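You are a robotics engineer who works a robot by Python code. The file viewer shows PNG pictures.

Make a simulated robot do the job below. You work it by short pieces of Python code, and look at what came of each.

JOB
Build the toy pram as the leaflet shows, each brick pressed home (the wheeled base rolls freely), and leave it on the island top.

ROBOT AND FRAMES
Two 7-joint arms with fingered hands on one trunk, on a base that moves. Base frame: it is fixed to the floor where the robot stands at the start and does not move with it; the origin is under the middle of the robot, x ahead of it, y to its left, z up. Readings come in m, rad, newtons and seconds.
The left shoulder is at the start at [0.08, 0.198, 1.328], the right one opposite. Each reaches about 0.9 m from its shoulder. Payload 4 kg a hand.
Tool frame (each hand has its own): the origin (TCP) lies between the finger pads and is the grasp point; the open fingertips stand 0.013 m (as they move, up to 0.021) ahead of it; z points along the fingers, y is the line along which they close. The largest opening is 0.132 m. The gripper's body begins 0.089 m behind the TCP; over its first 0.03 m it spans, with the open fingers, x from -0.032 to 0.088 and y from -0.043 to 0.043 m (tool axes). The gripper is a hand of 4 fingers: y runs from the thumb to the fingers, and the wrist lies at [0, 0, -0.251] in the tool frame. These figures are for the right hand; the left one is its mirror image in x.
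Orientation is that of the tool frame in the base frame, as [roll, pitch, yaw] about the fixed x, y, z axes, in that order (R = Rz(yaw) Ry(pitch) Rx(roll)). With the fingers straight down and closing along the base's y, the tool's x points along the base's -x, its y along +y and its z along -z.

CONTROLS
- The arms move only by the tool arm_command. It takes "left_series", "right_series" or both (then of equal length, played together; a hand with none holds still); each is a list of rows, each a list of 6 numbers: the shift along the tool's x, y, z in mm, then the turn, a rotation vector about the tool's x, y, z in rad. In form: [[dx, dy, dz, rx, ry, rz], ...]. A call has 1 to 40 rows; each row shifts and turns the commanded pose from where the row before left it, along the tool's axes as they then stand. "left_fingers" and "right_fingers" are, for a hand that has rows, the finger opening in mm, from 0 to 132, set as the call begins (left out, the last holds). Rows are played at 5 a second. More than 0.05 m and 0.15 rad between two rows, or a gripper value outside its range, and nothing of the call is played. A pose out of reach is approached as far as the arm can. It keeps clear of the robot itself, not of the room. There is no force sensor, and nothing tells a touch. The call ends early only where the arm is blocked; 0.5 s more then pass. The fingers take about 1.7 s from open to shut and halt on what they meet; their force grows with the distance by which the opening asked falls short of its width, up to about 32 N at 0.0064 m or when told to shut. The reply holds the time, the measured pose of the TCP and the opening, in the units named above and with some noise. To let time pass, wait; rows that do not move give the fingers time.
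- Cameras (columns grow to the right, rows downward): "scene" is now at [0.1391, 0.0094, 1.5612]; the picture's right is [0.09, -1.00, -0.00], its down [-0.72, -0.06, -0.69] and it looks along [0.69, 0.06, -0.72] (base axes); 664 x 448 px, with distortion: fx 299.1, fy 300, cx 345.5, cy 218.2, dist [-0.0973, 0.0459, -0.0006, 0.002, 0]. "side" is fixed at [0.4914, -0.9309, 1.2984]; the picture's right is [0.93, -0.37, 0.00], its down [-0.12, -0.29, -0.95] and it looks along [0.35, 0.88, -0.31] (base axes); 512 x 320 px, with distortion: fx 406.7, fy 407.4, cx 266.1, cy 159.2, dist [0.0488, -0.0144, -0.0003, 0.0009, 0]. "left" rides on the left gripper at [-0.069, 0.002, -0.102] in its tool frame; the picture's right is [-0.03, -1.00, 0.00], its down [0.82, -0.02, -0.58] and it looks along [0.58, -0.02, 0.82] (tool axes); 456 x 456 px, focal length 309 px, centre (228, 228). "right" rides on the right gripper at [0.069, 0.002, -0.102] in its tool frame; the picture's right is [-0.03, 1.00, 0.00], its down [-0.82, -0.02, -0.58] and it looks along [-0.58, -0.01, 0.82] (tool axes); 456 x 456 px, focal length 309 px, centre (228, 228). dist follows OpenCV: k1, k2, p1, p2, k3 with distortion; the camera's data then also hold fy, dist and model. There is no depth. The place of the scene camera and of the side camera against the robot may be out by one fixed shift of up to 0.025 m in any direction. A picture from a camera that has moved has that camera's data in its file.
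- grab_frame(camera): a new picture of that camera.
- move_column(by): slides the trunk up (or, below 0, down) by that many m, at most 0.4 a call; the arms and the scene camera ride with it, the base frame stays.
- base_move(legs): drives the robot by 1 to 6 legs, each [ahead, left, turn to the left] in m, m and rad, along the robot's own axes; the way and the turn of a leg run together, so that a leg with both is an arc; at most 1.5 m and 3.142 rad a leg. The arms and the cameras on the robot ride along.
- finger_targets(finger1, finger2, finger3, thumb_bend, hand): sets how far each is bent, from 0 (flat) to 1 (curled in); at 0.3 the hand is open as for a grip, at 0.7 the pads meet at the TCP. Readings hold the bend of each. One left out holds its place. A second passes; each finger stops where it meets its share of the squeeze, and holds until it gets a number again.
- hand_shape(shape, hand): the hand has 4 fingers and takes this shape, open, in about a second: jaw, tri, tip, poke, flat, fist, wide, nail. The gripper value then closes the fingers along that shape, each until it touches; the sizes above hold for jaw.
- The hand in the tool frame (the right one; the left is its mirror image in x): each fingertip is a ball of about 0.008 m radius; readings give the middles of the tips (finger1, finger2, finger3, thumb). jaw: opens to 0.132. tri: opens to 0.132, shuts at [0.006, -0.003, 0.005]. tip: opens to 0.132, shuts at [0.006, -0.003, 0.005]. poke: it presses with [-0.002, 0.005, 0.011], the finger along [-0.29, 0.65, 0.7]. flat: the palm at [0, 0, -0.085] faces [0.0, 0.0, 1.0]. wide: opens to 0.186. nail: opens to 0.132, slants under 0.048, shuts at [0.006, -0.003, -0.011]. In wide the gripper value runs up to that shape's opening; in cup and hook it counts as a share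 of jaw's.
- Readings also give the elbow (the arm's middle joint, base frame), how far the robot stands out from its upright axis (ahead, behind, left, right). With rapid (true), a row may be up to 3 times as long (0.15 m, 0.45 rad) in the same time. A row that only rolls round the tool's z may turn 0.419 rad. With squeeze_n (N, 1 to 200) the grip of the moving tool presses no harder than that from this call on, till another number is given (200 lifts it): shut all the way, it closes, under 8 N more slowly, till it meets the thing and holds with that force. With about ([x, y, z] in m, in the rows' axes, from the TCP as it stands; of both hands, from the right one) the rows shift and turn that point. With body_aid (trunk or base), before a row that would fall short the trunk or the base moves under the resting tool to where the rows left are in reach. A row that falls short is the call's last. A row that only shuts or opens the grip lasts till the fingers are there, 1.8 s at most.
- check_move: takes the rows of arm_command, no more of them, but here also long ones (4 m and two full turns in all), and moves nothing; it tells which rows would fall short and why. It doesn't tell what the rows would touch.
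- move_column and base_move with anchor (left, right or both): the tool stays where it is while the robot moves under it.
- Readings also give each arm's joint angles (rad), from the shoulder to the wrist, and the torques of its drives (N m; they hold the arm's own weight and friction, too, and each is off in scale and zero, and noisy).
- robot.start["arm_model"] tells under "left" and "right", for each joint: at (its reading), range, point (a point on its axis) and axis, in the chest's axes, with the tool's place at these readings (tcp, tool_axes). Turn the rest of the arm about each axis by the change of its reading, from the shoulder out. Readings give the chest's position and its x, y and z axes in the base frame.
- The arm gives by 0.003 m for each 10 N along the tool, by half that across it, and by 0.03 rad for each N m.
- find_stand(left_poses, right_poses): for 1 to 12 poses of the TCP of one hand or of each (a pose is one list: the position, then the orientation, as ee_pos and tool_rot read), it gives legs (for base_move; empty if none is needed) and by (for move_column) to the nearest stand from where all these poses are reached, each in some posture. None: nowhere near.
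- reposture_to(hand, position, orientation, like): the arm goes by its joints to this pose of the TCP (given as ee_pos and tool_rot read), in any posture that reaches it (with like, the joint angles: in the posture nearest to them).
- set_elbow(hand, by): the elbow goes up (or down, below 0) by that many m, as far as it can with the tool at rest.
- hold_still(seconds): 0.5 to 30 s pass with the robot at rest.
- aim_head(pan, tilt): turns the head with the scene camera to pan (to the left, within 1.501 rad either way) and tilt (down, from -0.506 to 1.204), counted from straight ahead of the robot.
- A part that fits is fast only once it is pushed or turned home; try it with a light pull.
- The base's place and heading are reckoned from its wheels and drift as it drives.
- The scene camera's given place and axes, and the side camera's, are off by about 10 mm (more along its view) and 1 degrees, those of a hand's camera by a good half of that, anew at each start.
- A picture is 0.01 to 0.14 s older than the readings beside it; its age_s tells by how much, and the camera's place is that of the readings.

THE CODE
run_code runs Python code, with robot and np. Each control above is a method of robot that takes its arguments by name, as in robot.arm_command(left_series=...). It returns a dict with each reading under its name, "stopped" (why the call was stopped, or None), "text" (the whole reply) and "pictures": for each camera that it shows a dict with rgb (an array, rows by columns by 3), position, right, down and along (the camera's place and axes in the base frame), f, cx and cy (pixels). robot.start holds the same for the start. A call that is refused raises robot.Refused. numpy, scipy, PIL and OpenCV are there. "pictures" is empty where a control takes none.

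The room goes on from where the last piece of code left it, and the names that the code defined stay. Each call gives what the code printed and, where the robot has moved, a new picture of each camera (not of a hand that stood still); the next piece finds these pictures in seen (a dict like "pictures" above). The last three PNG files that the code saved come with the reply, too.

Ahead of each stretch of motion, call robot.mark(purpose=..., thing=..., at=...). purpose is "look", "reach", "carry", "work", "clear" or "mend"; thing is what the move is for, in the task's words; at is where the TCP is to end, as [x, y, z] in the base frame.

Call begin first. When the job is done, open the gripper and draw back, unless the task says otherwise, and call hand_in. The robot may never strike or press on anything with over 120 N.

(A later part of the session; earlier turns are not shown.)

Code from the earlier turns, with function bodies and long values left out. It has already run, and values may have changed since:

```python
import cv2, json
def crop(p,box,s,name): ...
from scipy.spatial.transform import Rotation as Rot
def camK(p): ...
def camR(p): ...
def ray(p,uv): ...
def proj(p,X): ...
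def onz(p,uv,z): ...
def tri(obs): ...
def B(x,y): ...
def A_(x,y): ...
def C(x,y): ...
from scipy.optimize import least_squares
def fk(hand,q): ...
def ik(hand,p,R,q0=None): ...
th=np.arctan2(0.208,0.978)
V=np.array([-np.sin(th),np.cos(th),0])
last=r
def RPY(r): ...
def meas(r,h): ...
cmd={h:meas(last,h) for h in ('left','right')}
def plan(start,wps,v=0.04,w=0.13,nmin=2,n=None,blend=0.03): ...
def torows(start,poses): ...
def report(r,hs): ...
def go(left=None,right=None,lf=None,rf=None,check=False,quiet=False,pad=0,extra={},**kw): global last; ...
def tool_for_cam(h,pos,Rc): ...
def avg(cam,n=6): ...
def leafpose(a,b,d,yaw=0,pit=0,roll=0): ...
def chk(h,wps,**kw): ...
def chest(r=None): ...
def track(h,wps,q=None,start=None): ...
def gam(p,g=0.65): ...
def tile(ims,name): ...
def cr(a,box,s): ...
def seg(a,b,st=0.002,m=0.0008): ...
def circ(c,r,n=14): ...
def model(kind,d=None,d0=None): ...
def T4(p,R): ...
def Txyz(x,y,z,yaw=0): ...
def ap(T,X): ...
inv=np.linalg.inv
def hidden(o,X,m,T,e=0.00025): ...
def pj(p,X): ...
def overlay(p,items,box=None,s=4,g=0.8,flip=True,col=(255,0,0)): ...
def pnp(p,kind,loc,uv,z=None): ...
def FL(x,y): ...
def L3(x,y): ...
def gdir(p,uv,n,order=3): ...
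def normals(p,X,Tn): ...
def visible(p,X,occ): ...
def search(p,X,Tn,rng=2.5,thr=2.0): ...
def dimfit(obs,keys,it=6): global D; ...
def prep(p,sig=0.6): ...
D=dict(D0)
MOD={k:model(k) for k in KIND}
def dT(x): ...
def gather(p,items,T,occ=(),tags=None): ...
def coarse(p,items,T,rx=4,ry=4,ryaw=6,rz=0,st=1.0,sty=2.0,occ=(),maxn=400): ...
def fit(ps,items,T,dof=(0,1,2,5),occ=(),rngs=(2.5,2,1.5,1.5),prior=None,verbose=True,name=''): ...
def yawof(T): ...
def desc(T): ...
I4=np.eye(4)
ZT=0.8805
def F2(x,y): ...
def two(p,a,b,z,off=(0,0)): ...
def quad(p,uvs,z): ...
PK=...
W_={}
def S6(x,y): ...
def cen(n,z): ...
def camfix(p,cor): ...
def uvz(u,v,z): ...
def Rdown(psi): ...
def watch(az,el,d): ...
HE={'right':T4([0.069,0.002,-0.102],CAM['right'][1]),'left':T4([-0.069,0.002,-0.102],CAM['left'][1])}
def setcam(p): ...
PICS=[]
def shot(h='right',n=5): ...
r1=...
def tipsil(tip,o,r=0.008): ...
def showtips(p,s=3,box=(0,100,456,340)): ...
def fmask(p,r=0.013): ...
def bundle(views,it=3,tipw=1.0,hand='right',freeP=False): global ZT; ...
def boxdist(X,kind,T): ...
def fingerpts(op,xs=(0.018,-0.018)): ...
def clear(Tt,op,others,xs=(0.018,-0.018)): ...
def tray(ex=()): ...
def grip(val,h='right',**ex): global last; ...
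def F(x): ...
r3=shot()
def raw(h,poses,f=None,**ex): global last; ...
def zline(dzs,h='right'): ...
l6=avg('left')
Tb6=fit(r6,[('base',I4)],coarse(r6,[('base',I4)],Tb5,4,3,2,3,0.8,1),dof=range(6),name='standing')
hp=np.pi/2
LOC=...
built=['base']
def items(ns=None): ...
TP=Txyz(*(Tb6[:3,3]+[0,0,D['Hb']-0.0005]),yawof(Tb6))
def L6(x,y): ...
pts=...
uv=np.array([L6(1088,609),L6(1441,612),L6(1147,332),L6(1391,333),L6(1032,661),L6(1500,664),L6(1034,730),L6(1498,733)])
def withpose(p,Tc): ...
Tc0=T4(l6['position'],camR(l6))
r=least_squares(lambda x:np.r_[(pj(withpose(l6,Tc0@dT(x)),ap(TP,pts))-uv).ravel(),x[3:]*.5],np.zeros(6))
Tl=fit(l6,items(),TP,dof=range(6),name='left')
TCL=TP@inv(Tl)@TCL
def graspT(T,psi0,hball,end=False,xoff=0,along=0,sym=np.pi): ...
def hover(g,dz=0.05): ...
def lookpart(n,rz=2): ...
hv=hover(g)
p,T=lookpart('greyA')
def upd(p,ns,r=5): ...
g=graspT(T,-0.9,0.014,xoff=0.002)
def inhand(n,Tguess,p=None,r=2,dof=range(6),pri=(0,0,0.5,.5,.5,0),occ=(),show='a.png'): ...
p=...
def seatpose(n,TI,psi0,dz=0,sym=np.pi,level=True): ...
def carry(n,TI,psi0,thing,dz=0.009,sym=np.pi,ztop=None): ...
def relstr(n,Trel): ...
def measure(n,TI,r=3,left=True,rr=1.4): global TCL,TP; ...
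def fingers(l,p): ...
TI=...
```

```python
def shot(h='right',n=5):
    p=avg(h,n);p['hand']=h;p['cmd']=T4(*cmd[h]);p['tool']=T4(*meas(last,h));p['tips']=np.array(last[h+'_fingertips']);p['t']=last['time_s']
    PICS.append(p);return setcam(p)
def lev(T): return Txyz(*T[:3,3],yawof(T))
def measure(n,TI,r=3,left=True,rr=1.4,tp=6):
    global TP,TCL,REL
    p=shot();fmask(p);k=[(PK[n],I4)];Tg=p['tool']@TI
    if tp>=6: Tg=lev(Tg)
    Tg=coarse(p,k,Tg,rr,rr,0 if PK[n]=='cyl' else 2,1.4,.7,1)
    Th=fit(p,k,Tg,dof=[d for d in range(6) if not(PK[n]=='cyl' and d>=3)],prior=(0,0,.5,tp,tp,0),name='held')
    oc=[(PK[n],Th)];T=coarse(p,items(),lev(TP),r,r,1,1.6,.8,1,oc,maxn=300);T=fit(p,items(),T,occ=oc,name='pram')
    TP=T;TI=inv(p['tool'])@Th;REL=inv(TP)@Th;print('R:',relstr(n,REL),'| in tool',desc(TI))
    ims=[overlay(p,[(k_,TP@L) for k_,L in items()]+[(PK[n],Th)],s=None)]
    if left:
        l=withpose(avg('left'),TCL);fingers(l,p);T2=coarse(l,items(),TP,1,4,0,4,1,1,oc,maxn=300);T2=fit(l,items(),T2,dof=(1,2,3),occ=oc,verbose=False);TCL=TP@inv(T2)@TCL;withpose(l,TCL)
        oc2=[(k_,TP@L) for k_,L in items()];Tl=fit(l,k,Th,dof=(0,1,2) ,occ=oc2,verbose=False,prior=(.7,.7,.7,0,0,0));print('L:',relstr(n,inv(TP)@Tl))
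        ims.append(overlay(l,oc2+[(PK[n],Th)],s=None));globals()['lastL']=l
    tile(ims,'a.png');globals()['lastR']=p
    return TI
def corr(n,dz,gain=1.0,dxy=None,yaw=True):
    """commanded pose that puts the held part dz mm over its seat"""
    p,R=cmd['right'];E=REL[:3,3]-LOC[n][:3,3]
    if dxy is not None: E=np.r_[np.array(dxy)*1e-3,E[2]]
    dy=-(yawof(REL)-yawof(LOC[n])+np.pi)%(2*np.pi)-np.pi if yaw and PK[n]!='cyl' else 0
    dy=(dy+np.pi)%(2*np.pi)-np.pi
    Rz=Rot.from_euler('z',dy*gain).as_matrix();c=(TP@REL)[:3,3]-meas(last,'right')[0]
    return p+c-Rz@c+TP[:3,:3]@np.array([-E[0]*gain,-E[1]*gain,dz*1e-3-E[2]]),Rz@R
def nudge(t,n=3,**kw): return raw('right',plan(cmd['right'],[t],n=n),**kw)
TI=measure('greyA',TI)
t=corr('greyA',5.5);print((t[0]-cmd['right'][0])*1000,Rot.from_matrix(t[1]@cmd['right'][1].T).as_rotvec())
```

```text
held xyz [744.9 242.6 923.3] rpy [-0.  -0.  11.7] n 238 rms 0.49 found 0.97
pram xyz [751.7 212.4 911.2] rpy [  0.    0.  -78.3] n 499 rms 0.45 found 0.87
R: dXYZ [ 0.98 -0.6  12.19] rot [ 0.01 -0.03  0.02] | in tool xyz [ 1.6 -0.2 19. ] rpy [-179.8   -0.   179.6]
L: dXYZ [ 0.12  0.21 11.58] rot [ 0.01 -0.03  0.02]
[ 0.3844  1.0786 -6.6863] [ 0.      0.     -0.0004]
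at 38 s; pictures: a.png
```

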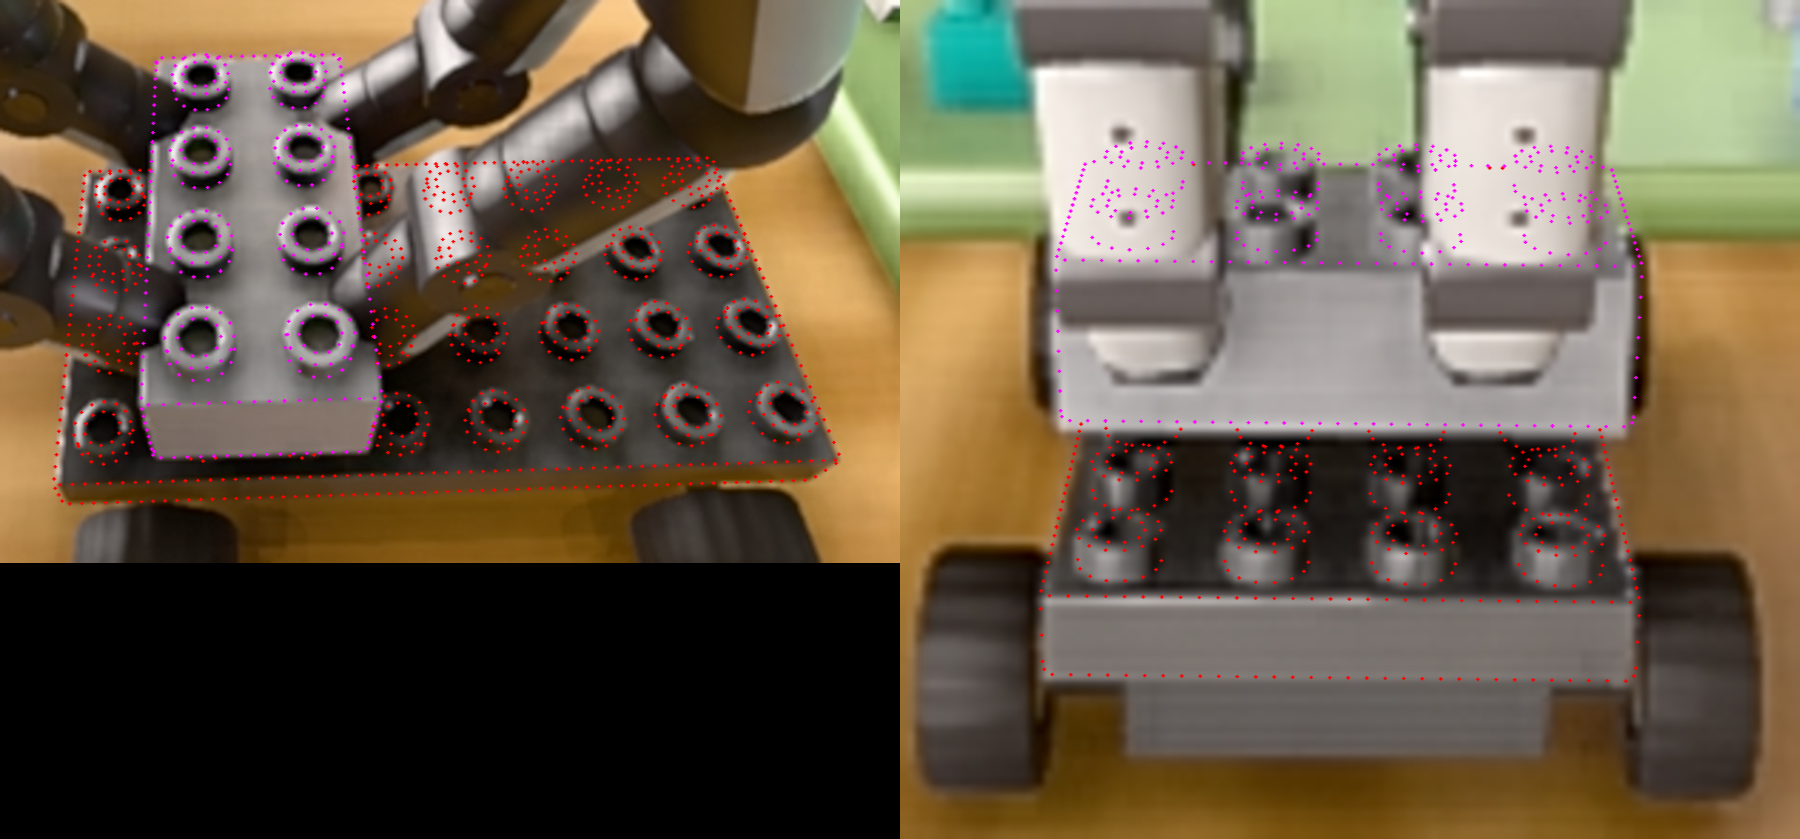

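```python
ZP=0.9130
def joint(n,p,l,TPi,Th,tp=6,wl=1.5,rngs=(2,1.5,1.5),grp=None,zrel=None):
    global TCL
    k=[(PK[n],I4)];its=grp or items();Th0=Th.copy();TC0=TCL.copy();Tc=TCL.copy()
    def pc(Tc_,X): Xc=ap(inv(Tc_),X);return Xc[:,:2]/Xc[:,2:]*p['f']+227.5
    TcR=p['tool']@HE['right']
    for rg in rngs:
        if l is not None: withpose(l,Tc)
        dat=[]
        for ci,pic in enumerate((p,l)):
            if pic is None: continue
            for oi,(it,T,oc) in enumerate(((its,TPi,[(PK[n],Th)]),(k,Th,[(a,TPi@L) for a,L in its]))):
                X,Tn=gather(pic,it,T,oc,tags=None if ci==0 else (0,1,2,3,5))
                if len(X)>3:
                    q,nn,w=search(pic,ap(T,X),Tn@T[:3,:3].T,rg);dat.append((ci,oi,X,q,nn,w*(wl if ci else 1)*min(1,np.sqrt(350/len(X)))))
        def un(x): return TPi@dT([x[0],x[1],x[2],0,0,x[3]]),Th@dT(x[4:10]),TPi@dT(x[10:16])@inv(TPi)@Tc
        def f(x):
            A,B_,C_=un(x);e=np.concatenate([((pc((TcR,C_)[ci],ap((A,B_)[oi],X))-q)*nn).sum(1)*w for ci,oi,X,q,nn,w in dat]);e=np.sign(e)*np.sqrt(.25*np.log1p(e*e/.25))
            r1_=Rot.from_matrix(Th0[:3,:3].T@B_[:3,:3]).as_rotvec()*100;E=inv(TPi)@C_@inv(TC0)@TPi
            return np.r_[e,r1_[:2]*tp,r1_[2]*(5 if PK[n]=='cyl' else 0),(A[2,3]-ZP)*1e3*1.5,E[:3,3]*1e3*[1.5,.3,.3],Rot.from_matrix(E[:3,:3]).as_rotvec()*100*3]
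        r=least_squares(f,np.zeros(16),max_nfev=12);TPi,Th,Tc=un(r.x)
    if l is not None: TCL=Tc;withpose(l,Tc)
    print('   joint n',[len(d[2]) for d in dat],'found',[round(float((d[5]>0).mean()),2) for d in dat],'rms %.2f'%np.sqrt(np.mean(r.fun**2)))
    return TPi,Th
def measure(n,TI,r=3,left=True,rr=1.4,tp=6,Tg=None,name='a.png'):
    global TP,TCL,REL,lastL,lastR
    p=shot();fmask(p);k=[(PK[n],I4)]
    if Tg is None: Tg=p['tool']@TI
    if tp>=6: Tg=lev(Tg)
    Tg=coarse(p,k,Tg,rr,rr,0 if PK[n]=='cyl' else 2,1.4,.7,1)
    Th=fit(p,k,Tg,dof=[d for d in range(6) if not(PK[n]=='cyl' and d>=3)],prior=(0,0,.5,tp,tp,0),verbose=False)
    oc=[(PK[n],Th)];T=lev(TP);T[2,3]=ZP;T=coarse(p,items(),T,r,r,1,0.8,.8,1,oc,maxn=300);T=fit(p,items(),T,occ=oc,verbose=False,prior=(0,0,1.5,0,0,0))
    print('R only:',relstr(n,inv(T)@Th));l=None
    if left:
        l=withpose(avg('left'),TCL);fingers(l,p);T2=coarse(l,items(),T,0,4,0,4,.8,1,oc,maxn=300);TCL=T@inv(T2)@TCL;withpose(l,TCL)
    TP,Th=joint(n,p,l,T,Th,tp)
    TI=inv(p['tool'])@Th;REL=inv(TP)@Th;print('JOINT:',relstr(n,REL),'| in tool',desc(TI),'| pram',desc(TP))
    al=[(k_,TP@L) for k_,L in items()]+[(PK[n],Th)];tile([overlay(q,al,s=None) for q in (p,l) if q is not None],name);lastR=p;lastL=l
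    return TI
TI=measure('greyA',TI)
robot.mark(purpose='carry',thing='grey 2x4 brick (step 2)',at=F(corr('greyA',0)[0]))
nudge(corr('greyA',5.5))
TI=measure('greyA',TI,name='b.png')
```

```text
R only: dXYZ [ 0.99 -0.59 12.18] rot [ 0.01 -0.03  0.03]
   joint n [496, 234, 323, 137] found [0.87, 0.97, 0.77, 1.0] rms 0.37
JOINT: dXYZ [ 1.27 -0.04 11.01] rot [ 0.01 -0.06  0.03] | in tool xyz [ 1.4 -0.2 19.4] rpy [-179.8   -0.   179.6] | pram xyz [751.4 212.6 911.9] rpy [  0.    0.  -78.3]
t 38.5 stopped None chest z 1.3499
right pos [0.7457 0.2452 0.9379] uvz [0.7804 0.0847 0.9379] err mm [-1.774  -0.1609  1.4855] rot err [-0.0019 -0.0035 -0.0002] open 0.0232 q [-0.846, 0.518, 0.436, 0.913, 2.248, 2.374, 1.522]
   torq [0.73, 11.81, 15.14, 4.94, -0.21, 0.17, -0.09]
R only: dXYZ [-1.49  0.11  6.03] rot [ 0.02 -0.03 -0.08]
   joint n [484, 233, 261, 134] found [0.86, 0.97, 0.85, 0.99] rms 0.35
JOINT: dXYZ [-1.44  0.35  5.57] rot [ 0.05 -0.06 -0.13] | in tool xyz [ 1.5 -0.2 19.3] rpy [-179.9   -0.1  179.7] | pram xyz [750.9 211.9 913. ] rpy [  0.    0.  -78.2]
at 39 s; pictures: scene, right, side, a.png, b.png
```

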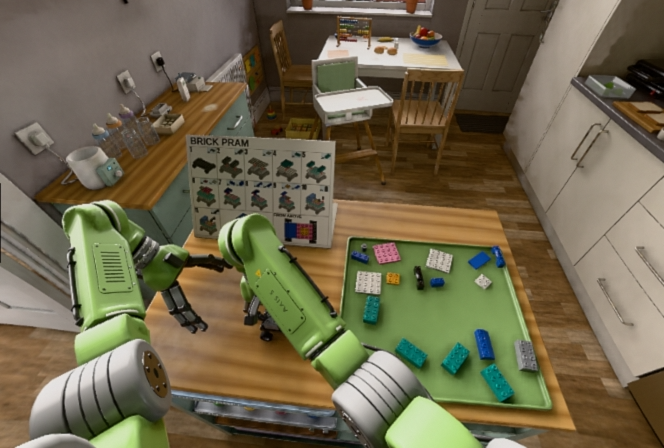

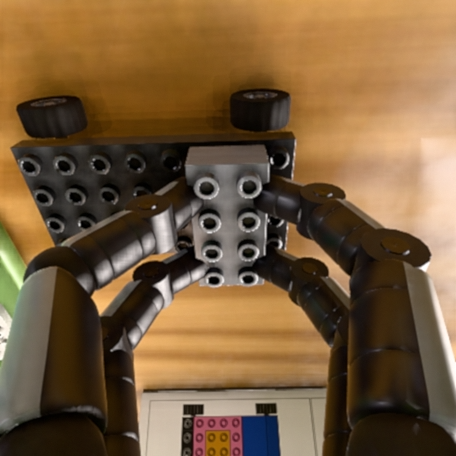

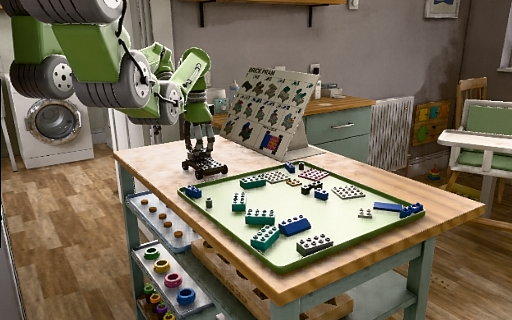

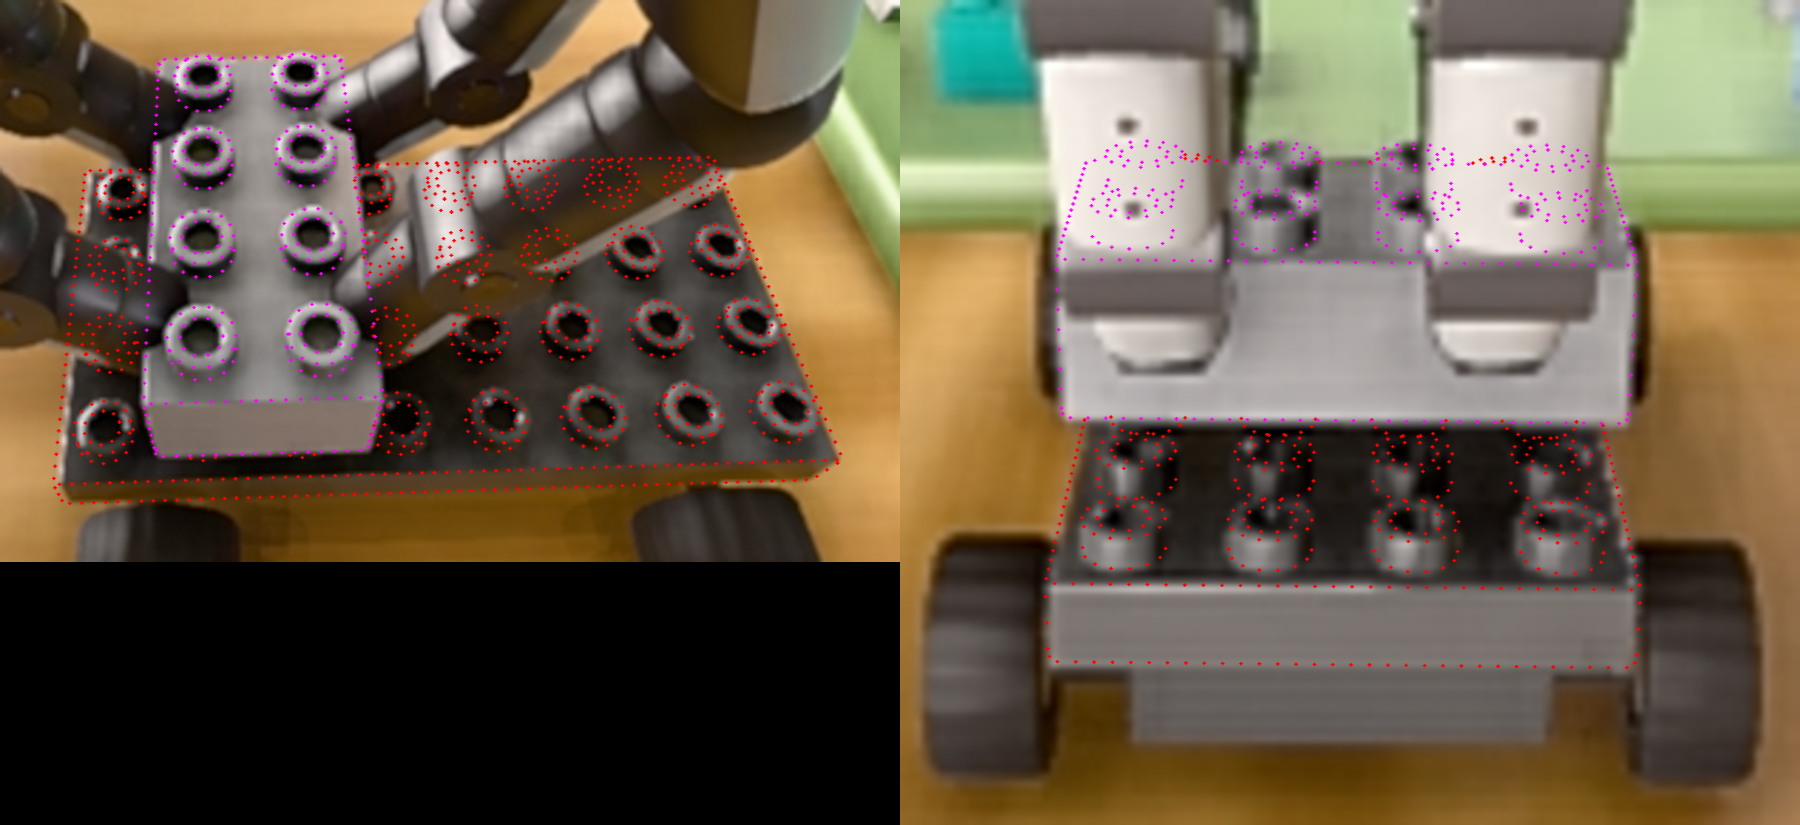

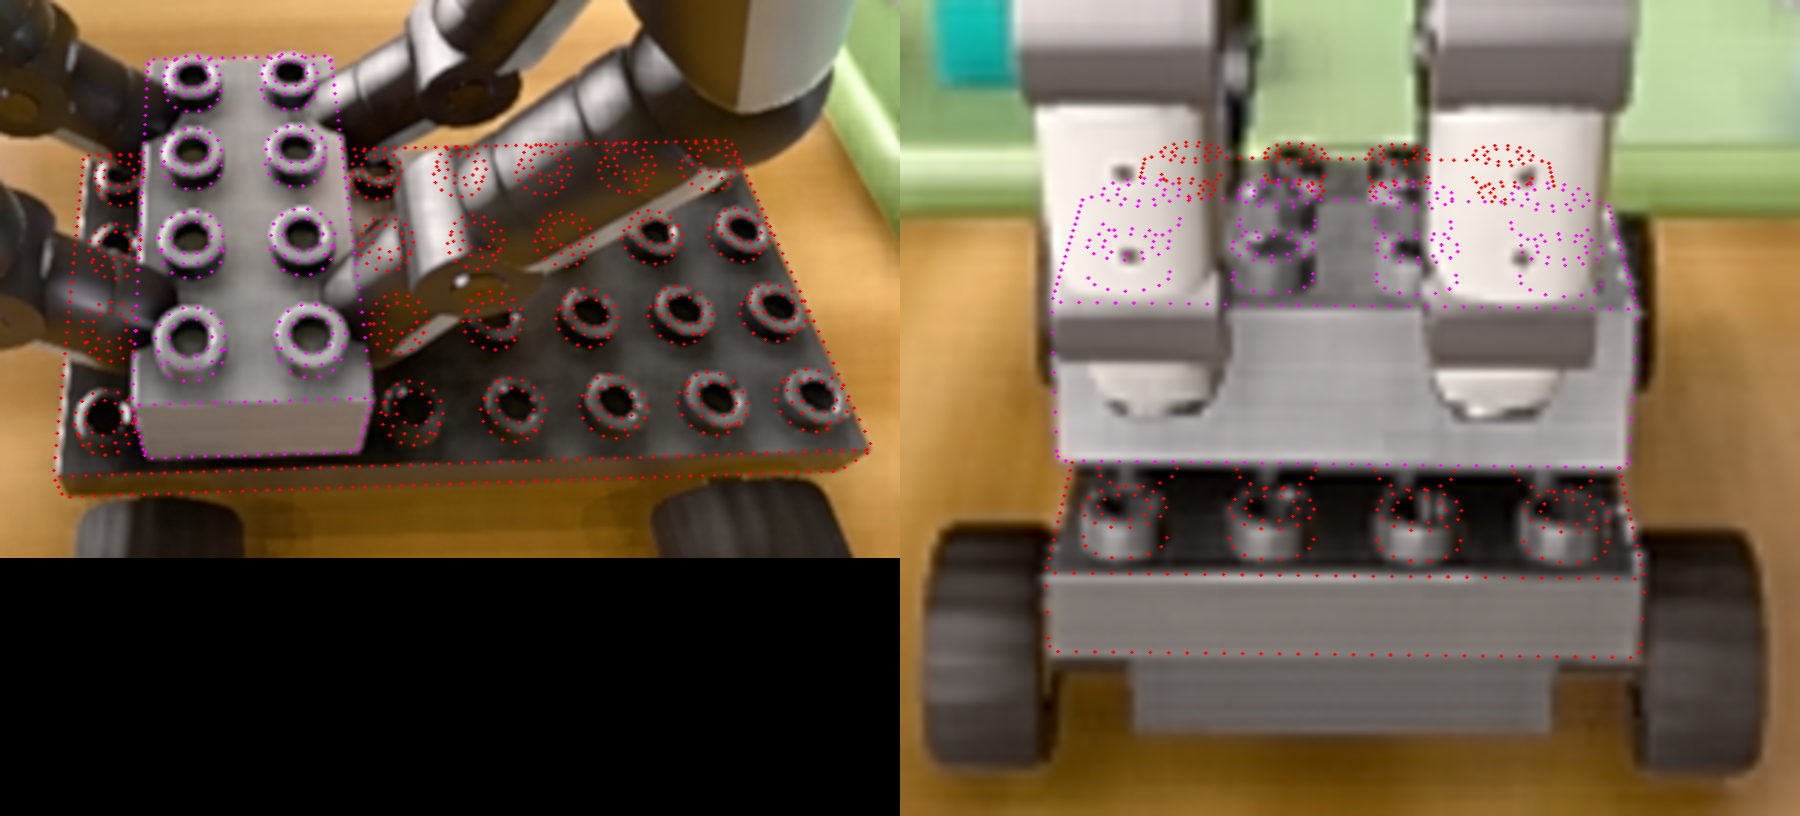

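```python
t=corr('greyA',4.8,gain=0.7);t2=corr('greyA',2.0,gain=0.7)
raw('right',[t,t,t2])
TI=measure('greyA',TI,name='b.png')
```

```text
t 39.4 stopped None chest z 1.35
right pos [0.7454 0.2458 0.9345] uvz [0.7802 0.0854 0.9345] err mm [-2.0413  1.4705  1.6557] rot err [-0.0002 -0.0021  0.0003] open 0.0233 q [-0.846, 0.515, 0.431, 0.918, 2.255, 2.363, 1.527]
   torq [1.29, 10.52, 13.35, 3.96, -0.38, 0.05, -0.06]
R only: dXYZ [-0.1  -0.07  3.72] rot [-0.   -0.02  0.13]
   joint n [462, 230, 254, 133] found [0.85, 0.96, 0.9, 0.99] rms 0.36
JOINT: dXYZ [0.   0.25 3.11] rot [ 0.01 -0.05  0.03] | in tool xyz [ 1.4 -0.2 19.3] rpy [180.   -0.1 179.7] | pram xyz [750.4 213.9 912.1] rpy [  0.    0.  -78.3]
at 39 s; pictures: scene, side, b.png
```

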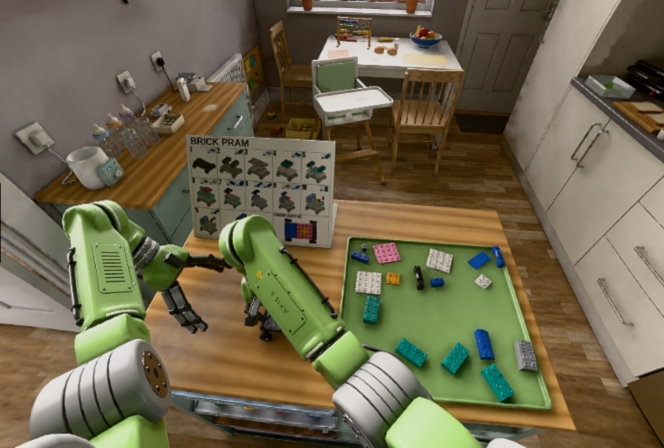

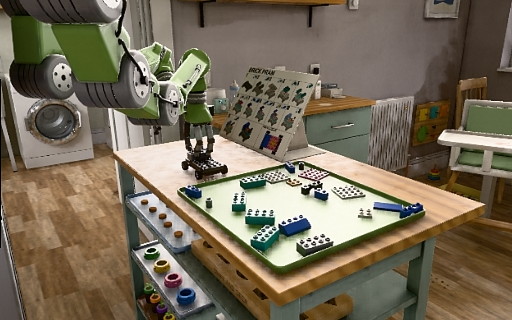

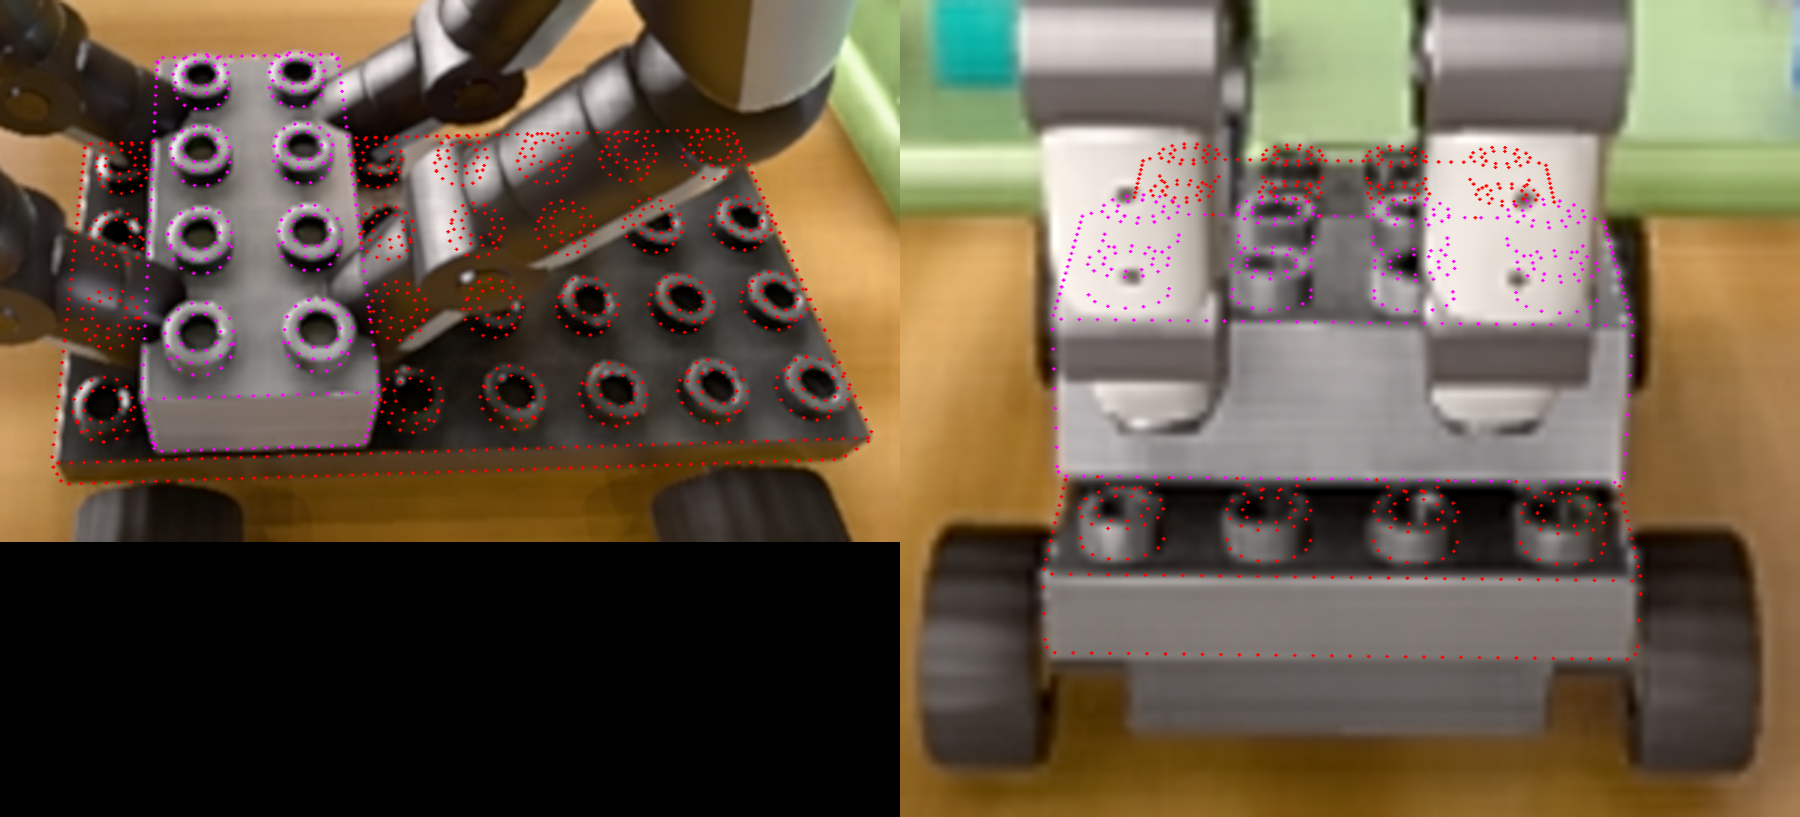

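```python
def force(t0,h='right'):
    cp,cR=chest();P,R,pts,ax=fk(h,np.array(last[h+'_joint angles']));J=np.cross(ax,P-pts);d=np.array(last[h+'_joint torques'])-np.array(t0)
    j=J[1:4,2];return float(-(j@d[1:4])/(j@j))
T0=[1.0,11.6,15.35,5.0,-.22,.25,-.06];print(force(T0))
robot.mark(purpose='work',thing='grey 2x4 brick (step 2)',at=F(corr('greyA',0)[0]))
raw('right',zline([-2,-4,-6]));print('F',force(T0))
TI=measure('greyA',TI,name='b.png')
```

```text
3.0371081710579153
t 40.4 stopped None chest z 1.349
right pos [0.7448 0.2468 0.9341] uvz [0.7798 0.0865 0.9341] err mm [-2.6413  2.4705  7.2557] rot err [ 0.0067 -0.0048  0.0003] open 0.0237 q [-0.845, 0.525, 0.417, 0.915, 2.271, 2.346, 1.539]
   torq [1.86, 6.88, 7.78, 1.78, -1.01, -0.65, -0.02]
F 11.666611913468694
R only: dXYZ [ 0.01 -0.03  3.35] rot [-0.01 -0.02  0.06]
   joint n [464, 230, 259, 135] found [0.81, 0.97, 0.93, 0.99] rms 0.35
JOINT: dXYZ [0.09 0.24 2.78] rot [ 0.   -0.05  0.03] | in tool xyz [ 1.5 -0.3 18.9] rpy [179.6  -0.3 179.8] | pram xyz [749.8 215.1 912.4] rpy [  0.    0.  -78.3]
at 41 s; pictures: scene, side, b.png
```

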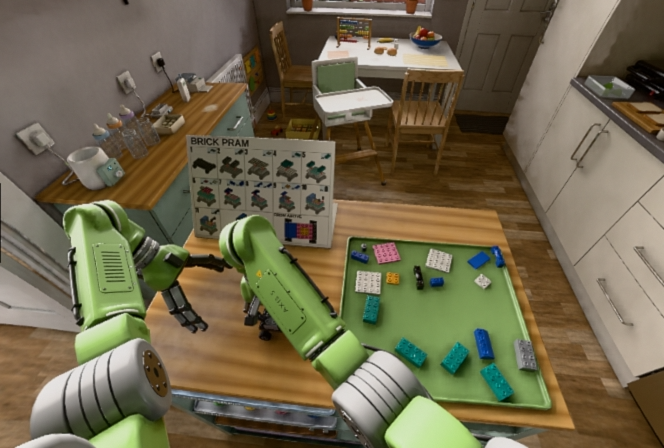

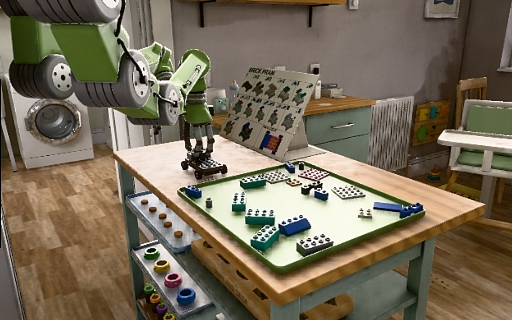

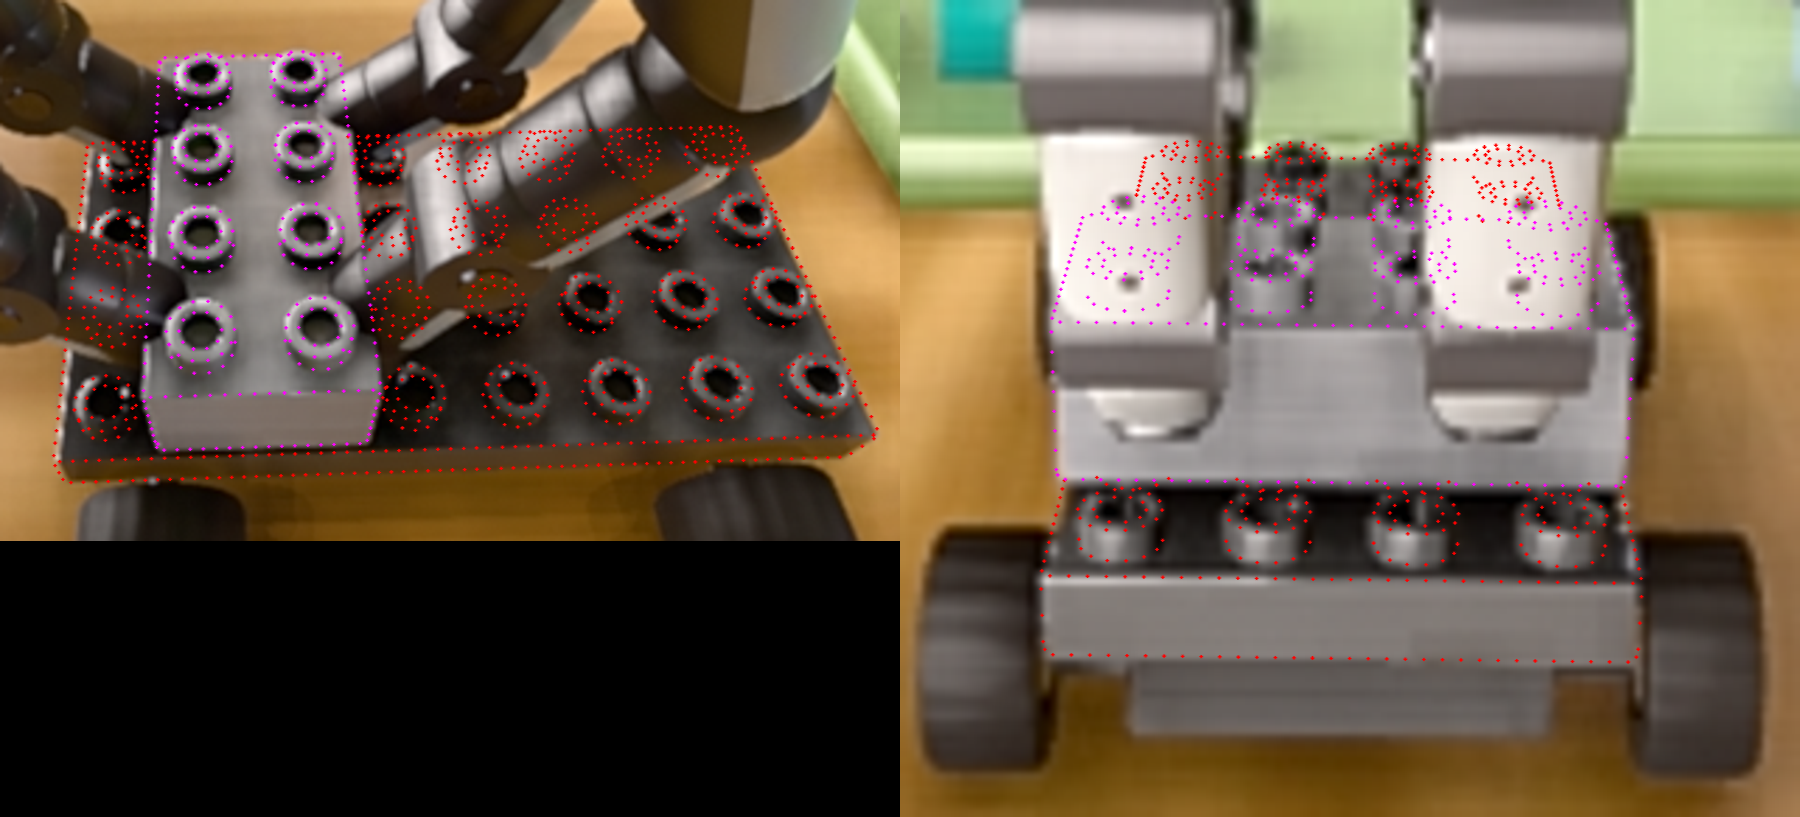

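```python
raw('right',zline([-2,-4,-6,-7]));print('F',force(T0),last['right_fingertips'])
TI=measure('greyA',TI,name='b.png')
```

```text
t 41.5 stopped None chest z 1.3489
right pos [0.7453 0.2474 0.9314] uvz [0.7805 0.0869 0.9314] err mm [-2.1413  3.0705 11.5557] rot err [ 0.0094 -0.0032 -0.0007] open 0.0238 q [-0.845, 0.529, 0.405, 0.918, 2.285, 2.328, 1.553]
   torq [1.46, 4.34, 4.84, 0.94, -0.99, -0.64, 0.05]
F 16.577717292974185 [[0.0185, 0.016, 0.0042], [-0.0185, 0.0162, 0.0038], [-0.0183, -0.0172, 0.0046], [0.0175, -0.0167, 0.004]]
R only: dXYZ [-0.44 -0.34  1.22] rot [-0.02 -0.01  0.02]
   joint n [444, 228, 252, 127] found [0.82, 0.96, 0.92, 0.99] rms 0.34
JOINT: dXYZ [ 0.19  0.2  -0.07] rot [-0.03 -0.03  0.04] | in tool xyz [ 1.5 -0.3 18.7] rpy [179.5  -0.3 179.8] | pram xyz [750.2 215.8 912.7] rpy [  0.    0.  -78.4]
at 42 s; pictures: scene, right, side, b.png
```

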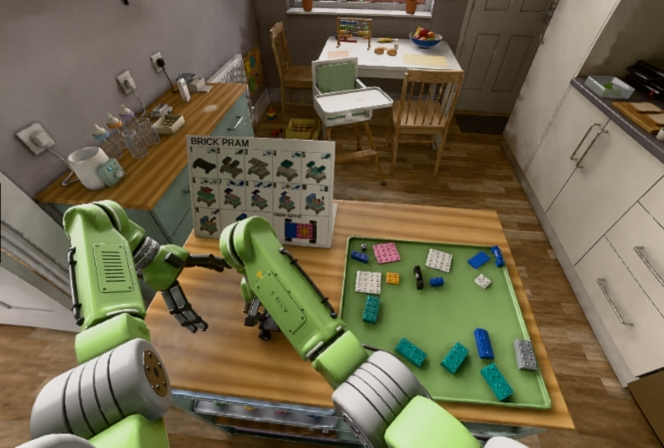

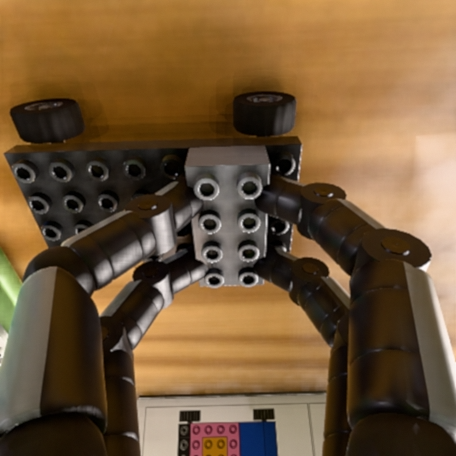

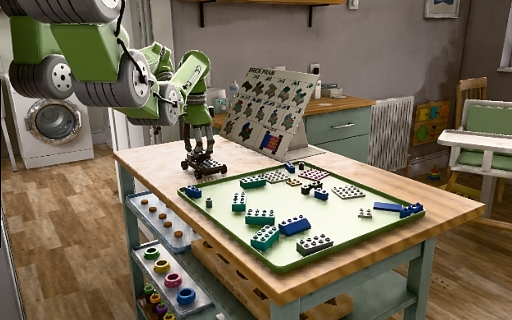

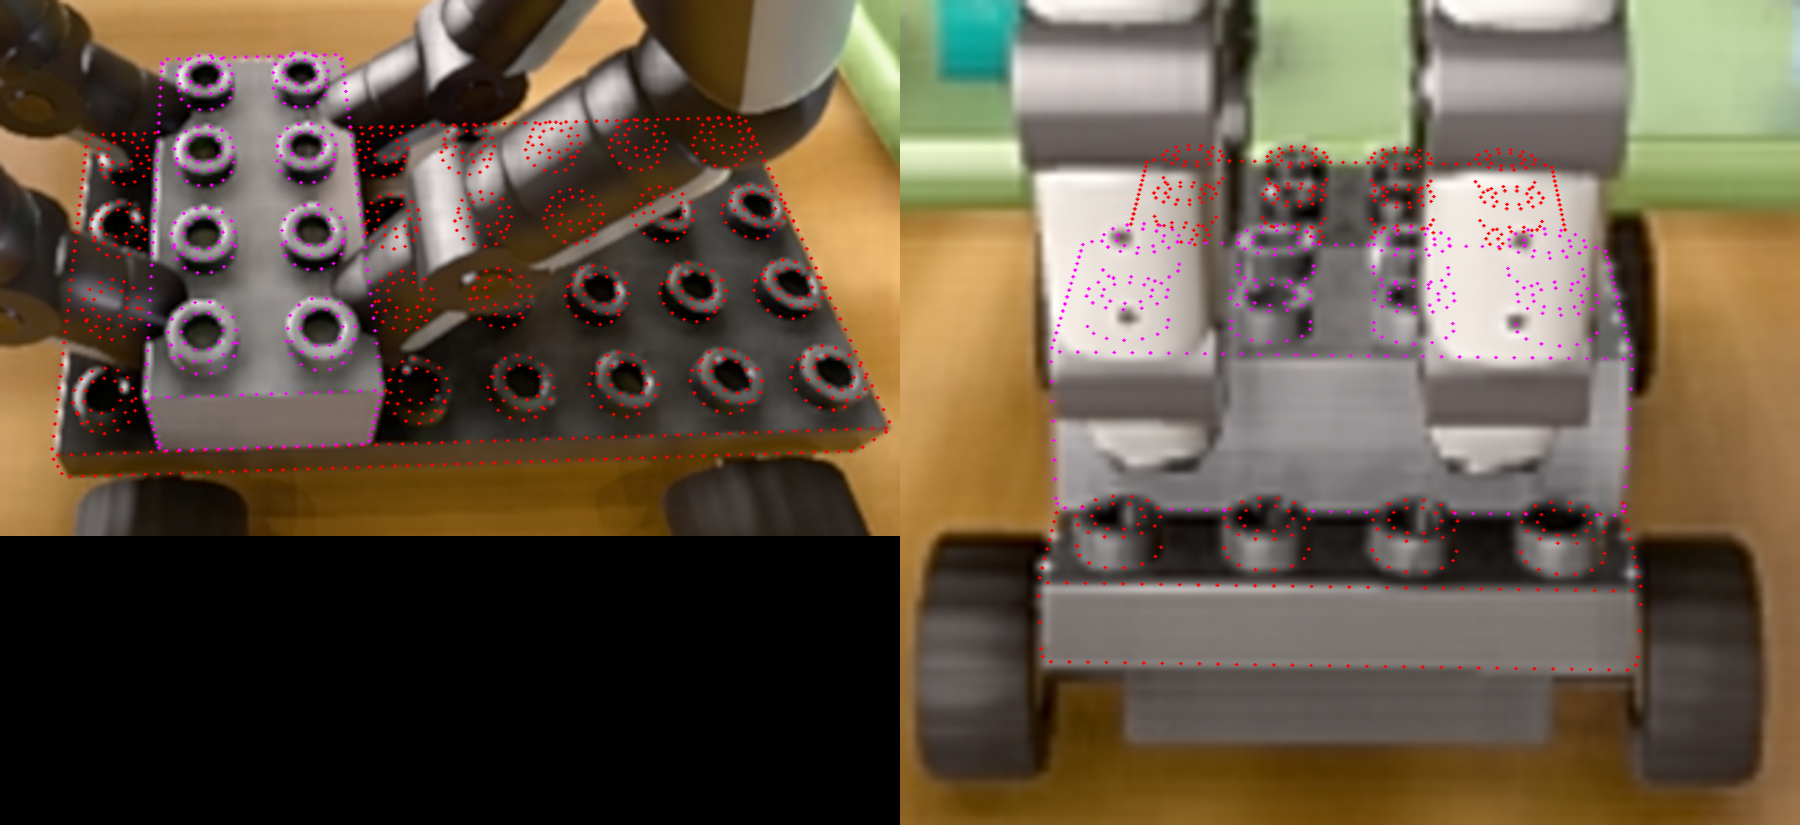

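```python
def release(n,op,thing,up=35,unload=True):
    p,R=cmd['right'];pm=meas(last,'right')[0];d=(pm[2]-p[2])*1000-1.0
    robot.mark(purpose='clear',thing=thing,at=F(pm+[0,0,up*1e-3]))
    if unload and d>1.5: raw('right',zline([d*.6,d]))
    raw('right',zline([0,1,7,up*.55,up*.88,up]),f=op)
def verify(n,name='b.png',tp=2):
    global TI
    keep=list(built)
    if n in built: built.remove(n)
    measure(n,None,Tg=TP@LOC[n],tp=tp,name=name,rr=2.1);built[:]=keep
def gohover(n,psi0,op,thing,hball=0.014,dz=0.05,**kw):
    g=graspT(W_[n],psi0,hball,**kw);hv=hover(g,dz);p0,R0=cmd['right']
    W=[hv]
    if p0[2]>hv[0][2]+0.005:   # stay high till clear of the pram
        d=hv[0]-p0;f=min(0.8,max(0.3,0.17/np.linalg.norm(d[:2])));rv=Rot.from_matrix(R0.T@hv[1]).as_rotvec()
        W=[(np.r_[p0[:2]+d[:2]*f,p0[2]],R0@Rot.from_rotvec(rv*f).as_matrix()),hv]
    c=chk('right',W+[g]);print(c,'psi',np.degrees(np.arctan2(-g[1][1,0],-g[1][0,0])-th))
    if 'every row' not in c[1]: return None
    robot.mark(purpose='reach',thing=thing,at=F(g[0]));go(right=W,rf=op);return lookpart(n)
release('greyA',46,'grey 2x4 brick (step 2)');built.append('greyA');verify('greyA')
p,T=gohover('greyB',0,46,'second grey 2x4 brick (step 2)')
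```

```text
t 42.3 stopped None chest z 1.3488
right pos [0.7455 0.2446 0.931 ] uvz [0.7801 0.0842 0.931 ] err mm [-1.9413  0.2705  0.6   ] rot err [ 0.001  -0.0018 -0.0007] open 0.0237 q [-0.845, 0.515, 0.422, 0.922, 2.265, 2.353, 1.534]
   torq [0.71, 9.84, 14.56, 4.77, -0.28, 0.34, 0.02]
t 44.8 stopped None chest z 1.349
right pos [0.7467 0.2451 0.9642] uvz [0.7814 0.0844 0.9642] err mm [-0.7413  0.7705 -1.2   ] rot err [-0.0002 -0.0021 -0.0017] open 0.0458 q [-0.845, 0.508, 0.513, 0.902, 2.169, 2.48, 1.442]
   torq [0.47, 12.07, 16.31, 5.03, -0.34, 0.35, -0.14]
R only: dXYZ [ 2.21 -0.22  0.96] rot [-0.23  0.01 -0.27]
   joint n [708, 388, 290, 281] found [0.88, 0.61, 0.99, 0.89] rms 0.37
JOINT: dXYZ [ 3.25 -0.01  0.21] rot [-0.21  0.04 -0.3 ] | in tool xyz [ 2.3  4.8 52.4] rpy [-179.9   -0.3 -179.9] | pram xyz [749.4 221.1 911.6] rpy [  0.    0.  -78.5]
(18, 'every row is in reach') psi -5.886289940824077
t 48.5 stopped None chest z 1.356
right pos [ 0.8322 -0.3251  0.9559] uvz [ 0.7464 -0.4911  0.9559] err mm [-0.6817 -2.0717  1.9878] rot err [-0.0058  0.0014  0.0048] open 0.0457 q [0.463, -0.428, 1.276, 1.133, 2.058, 2.616, 0.112]
greyB xyz [ 830.5 -320.9  885.8] rpy [   0.     0.  -173.9] n 394 rms 0.39 found 0.99
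 was xyz [ 832.9 -323.   884.9] rpy [   0.     0.  -173.9]
at 48 s; pictures: scene, right, side, b.png, a.png
```

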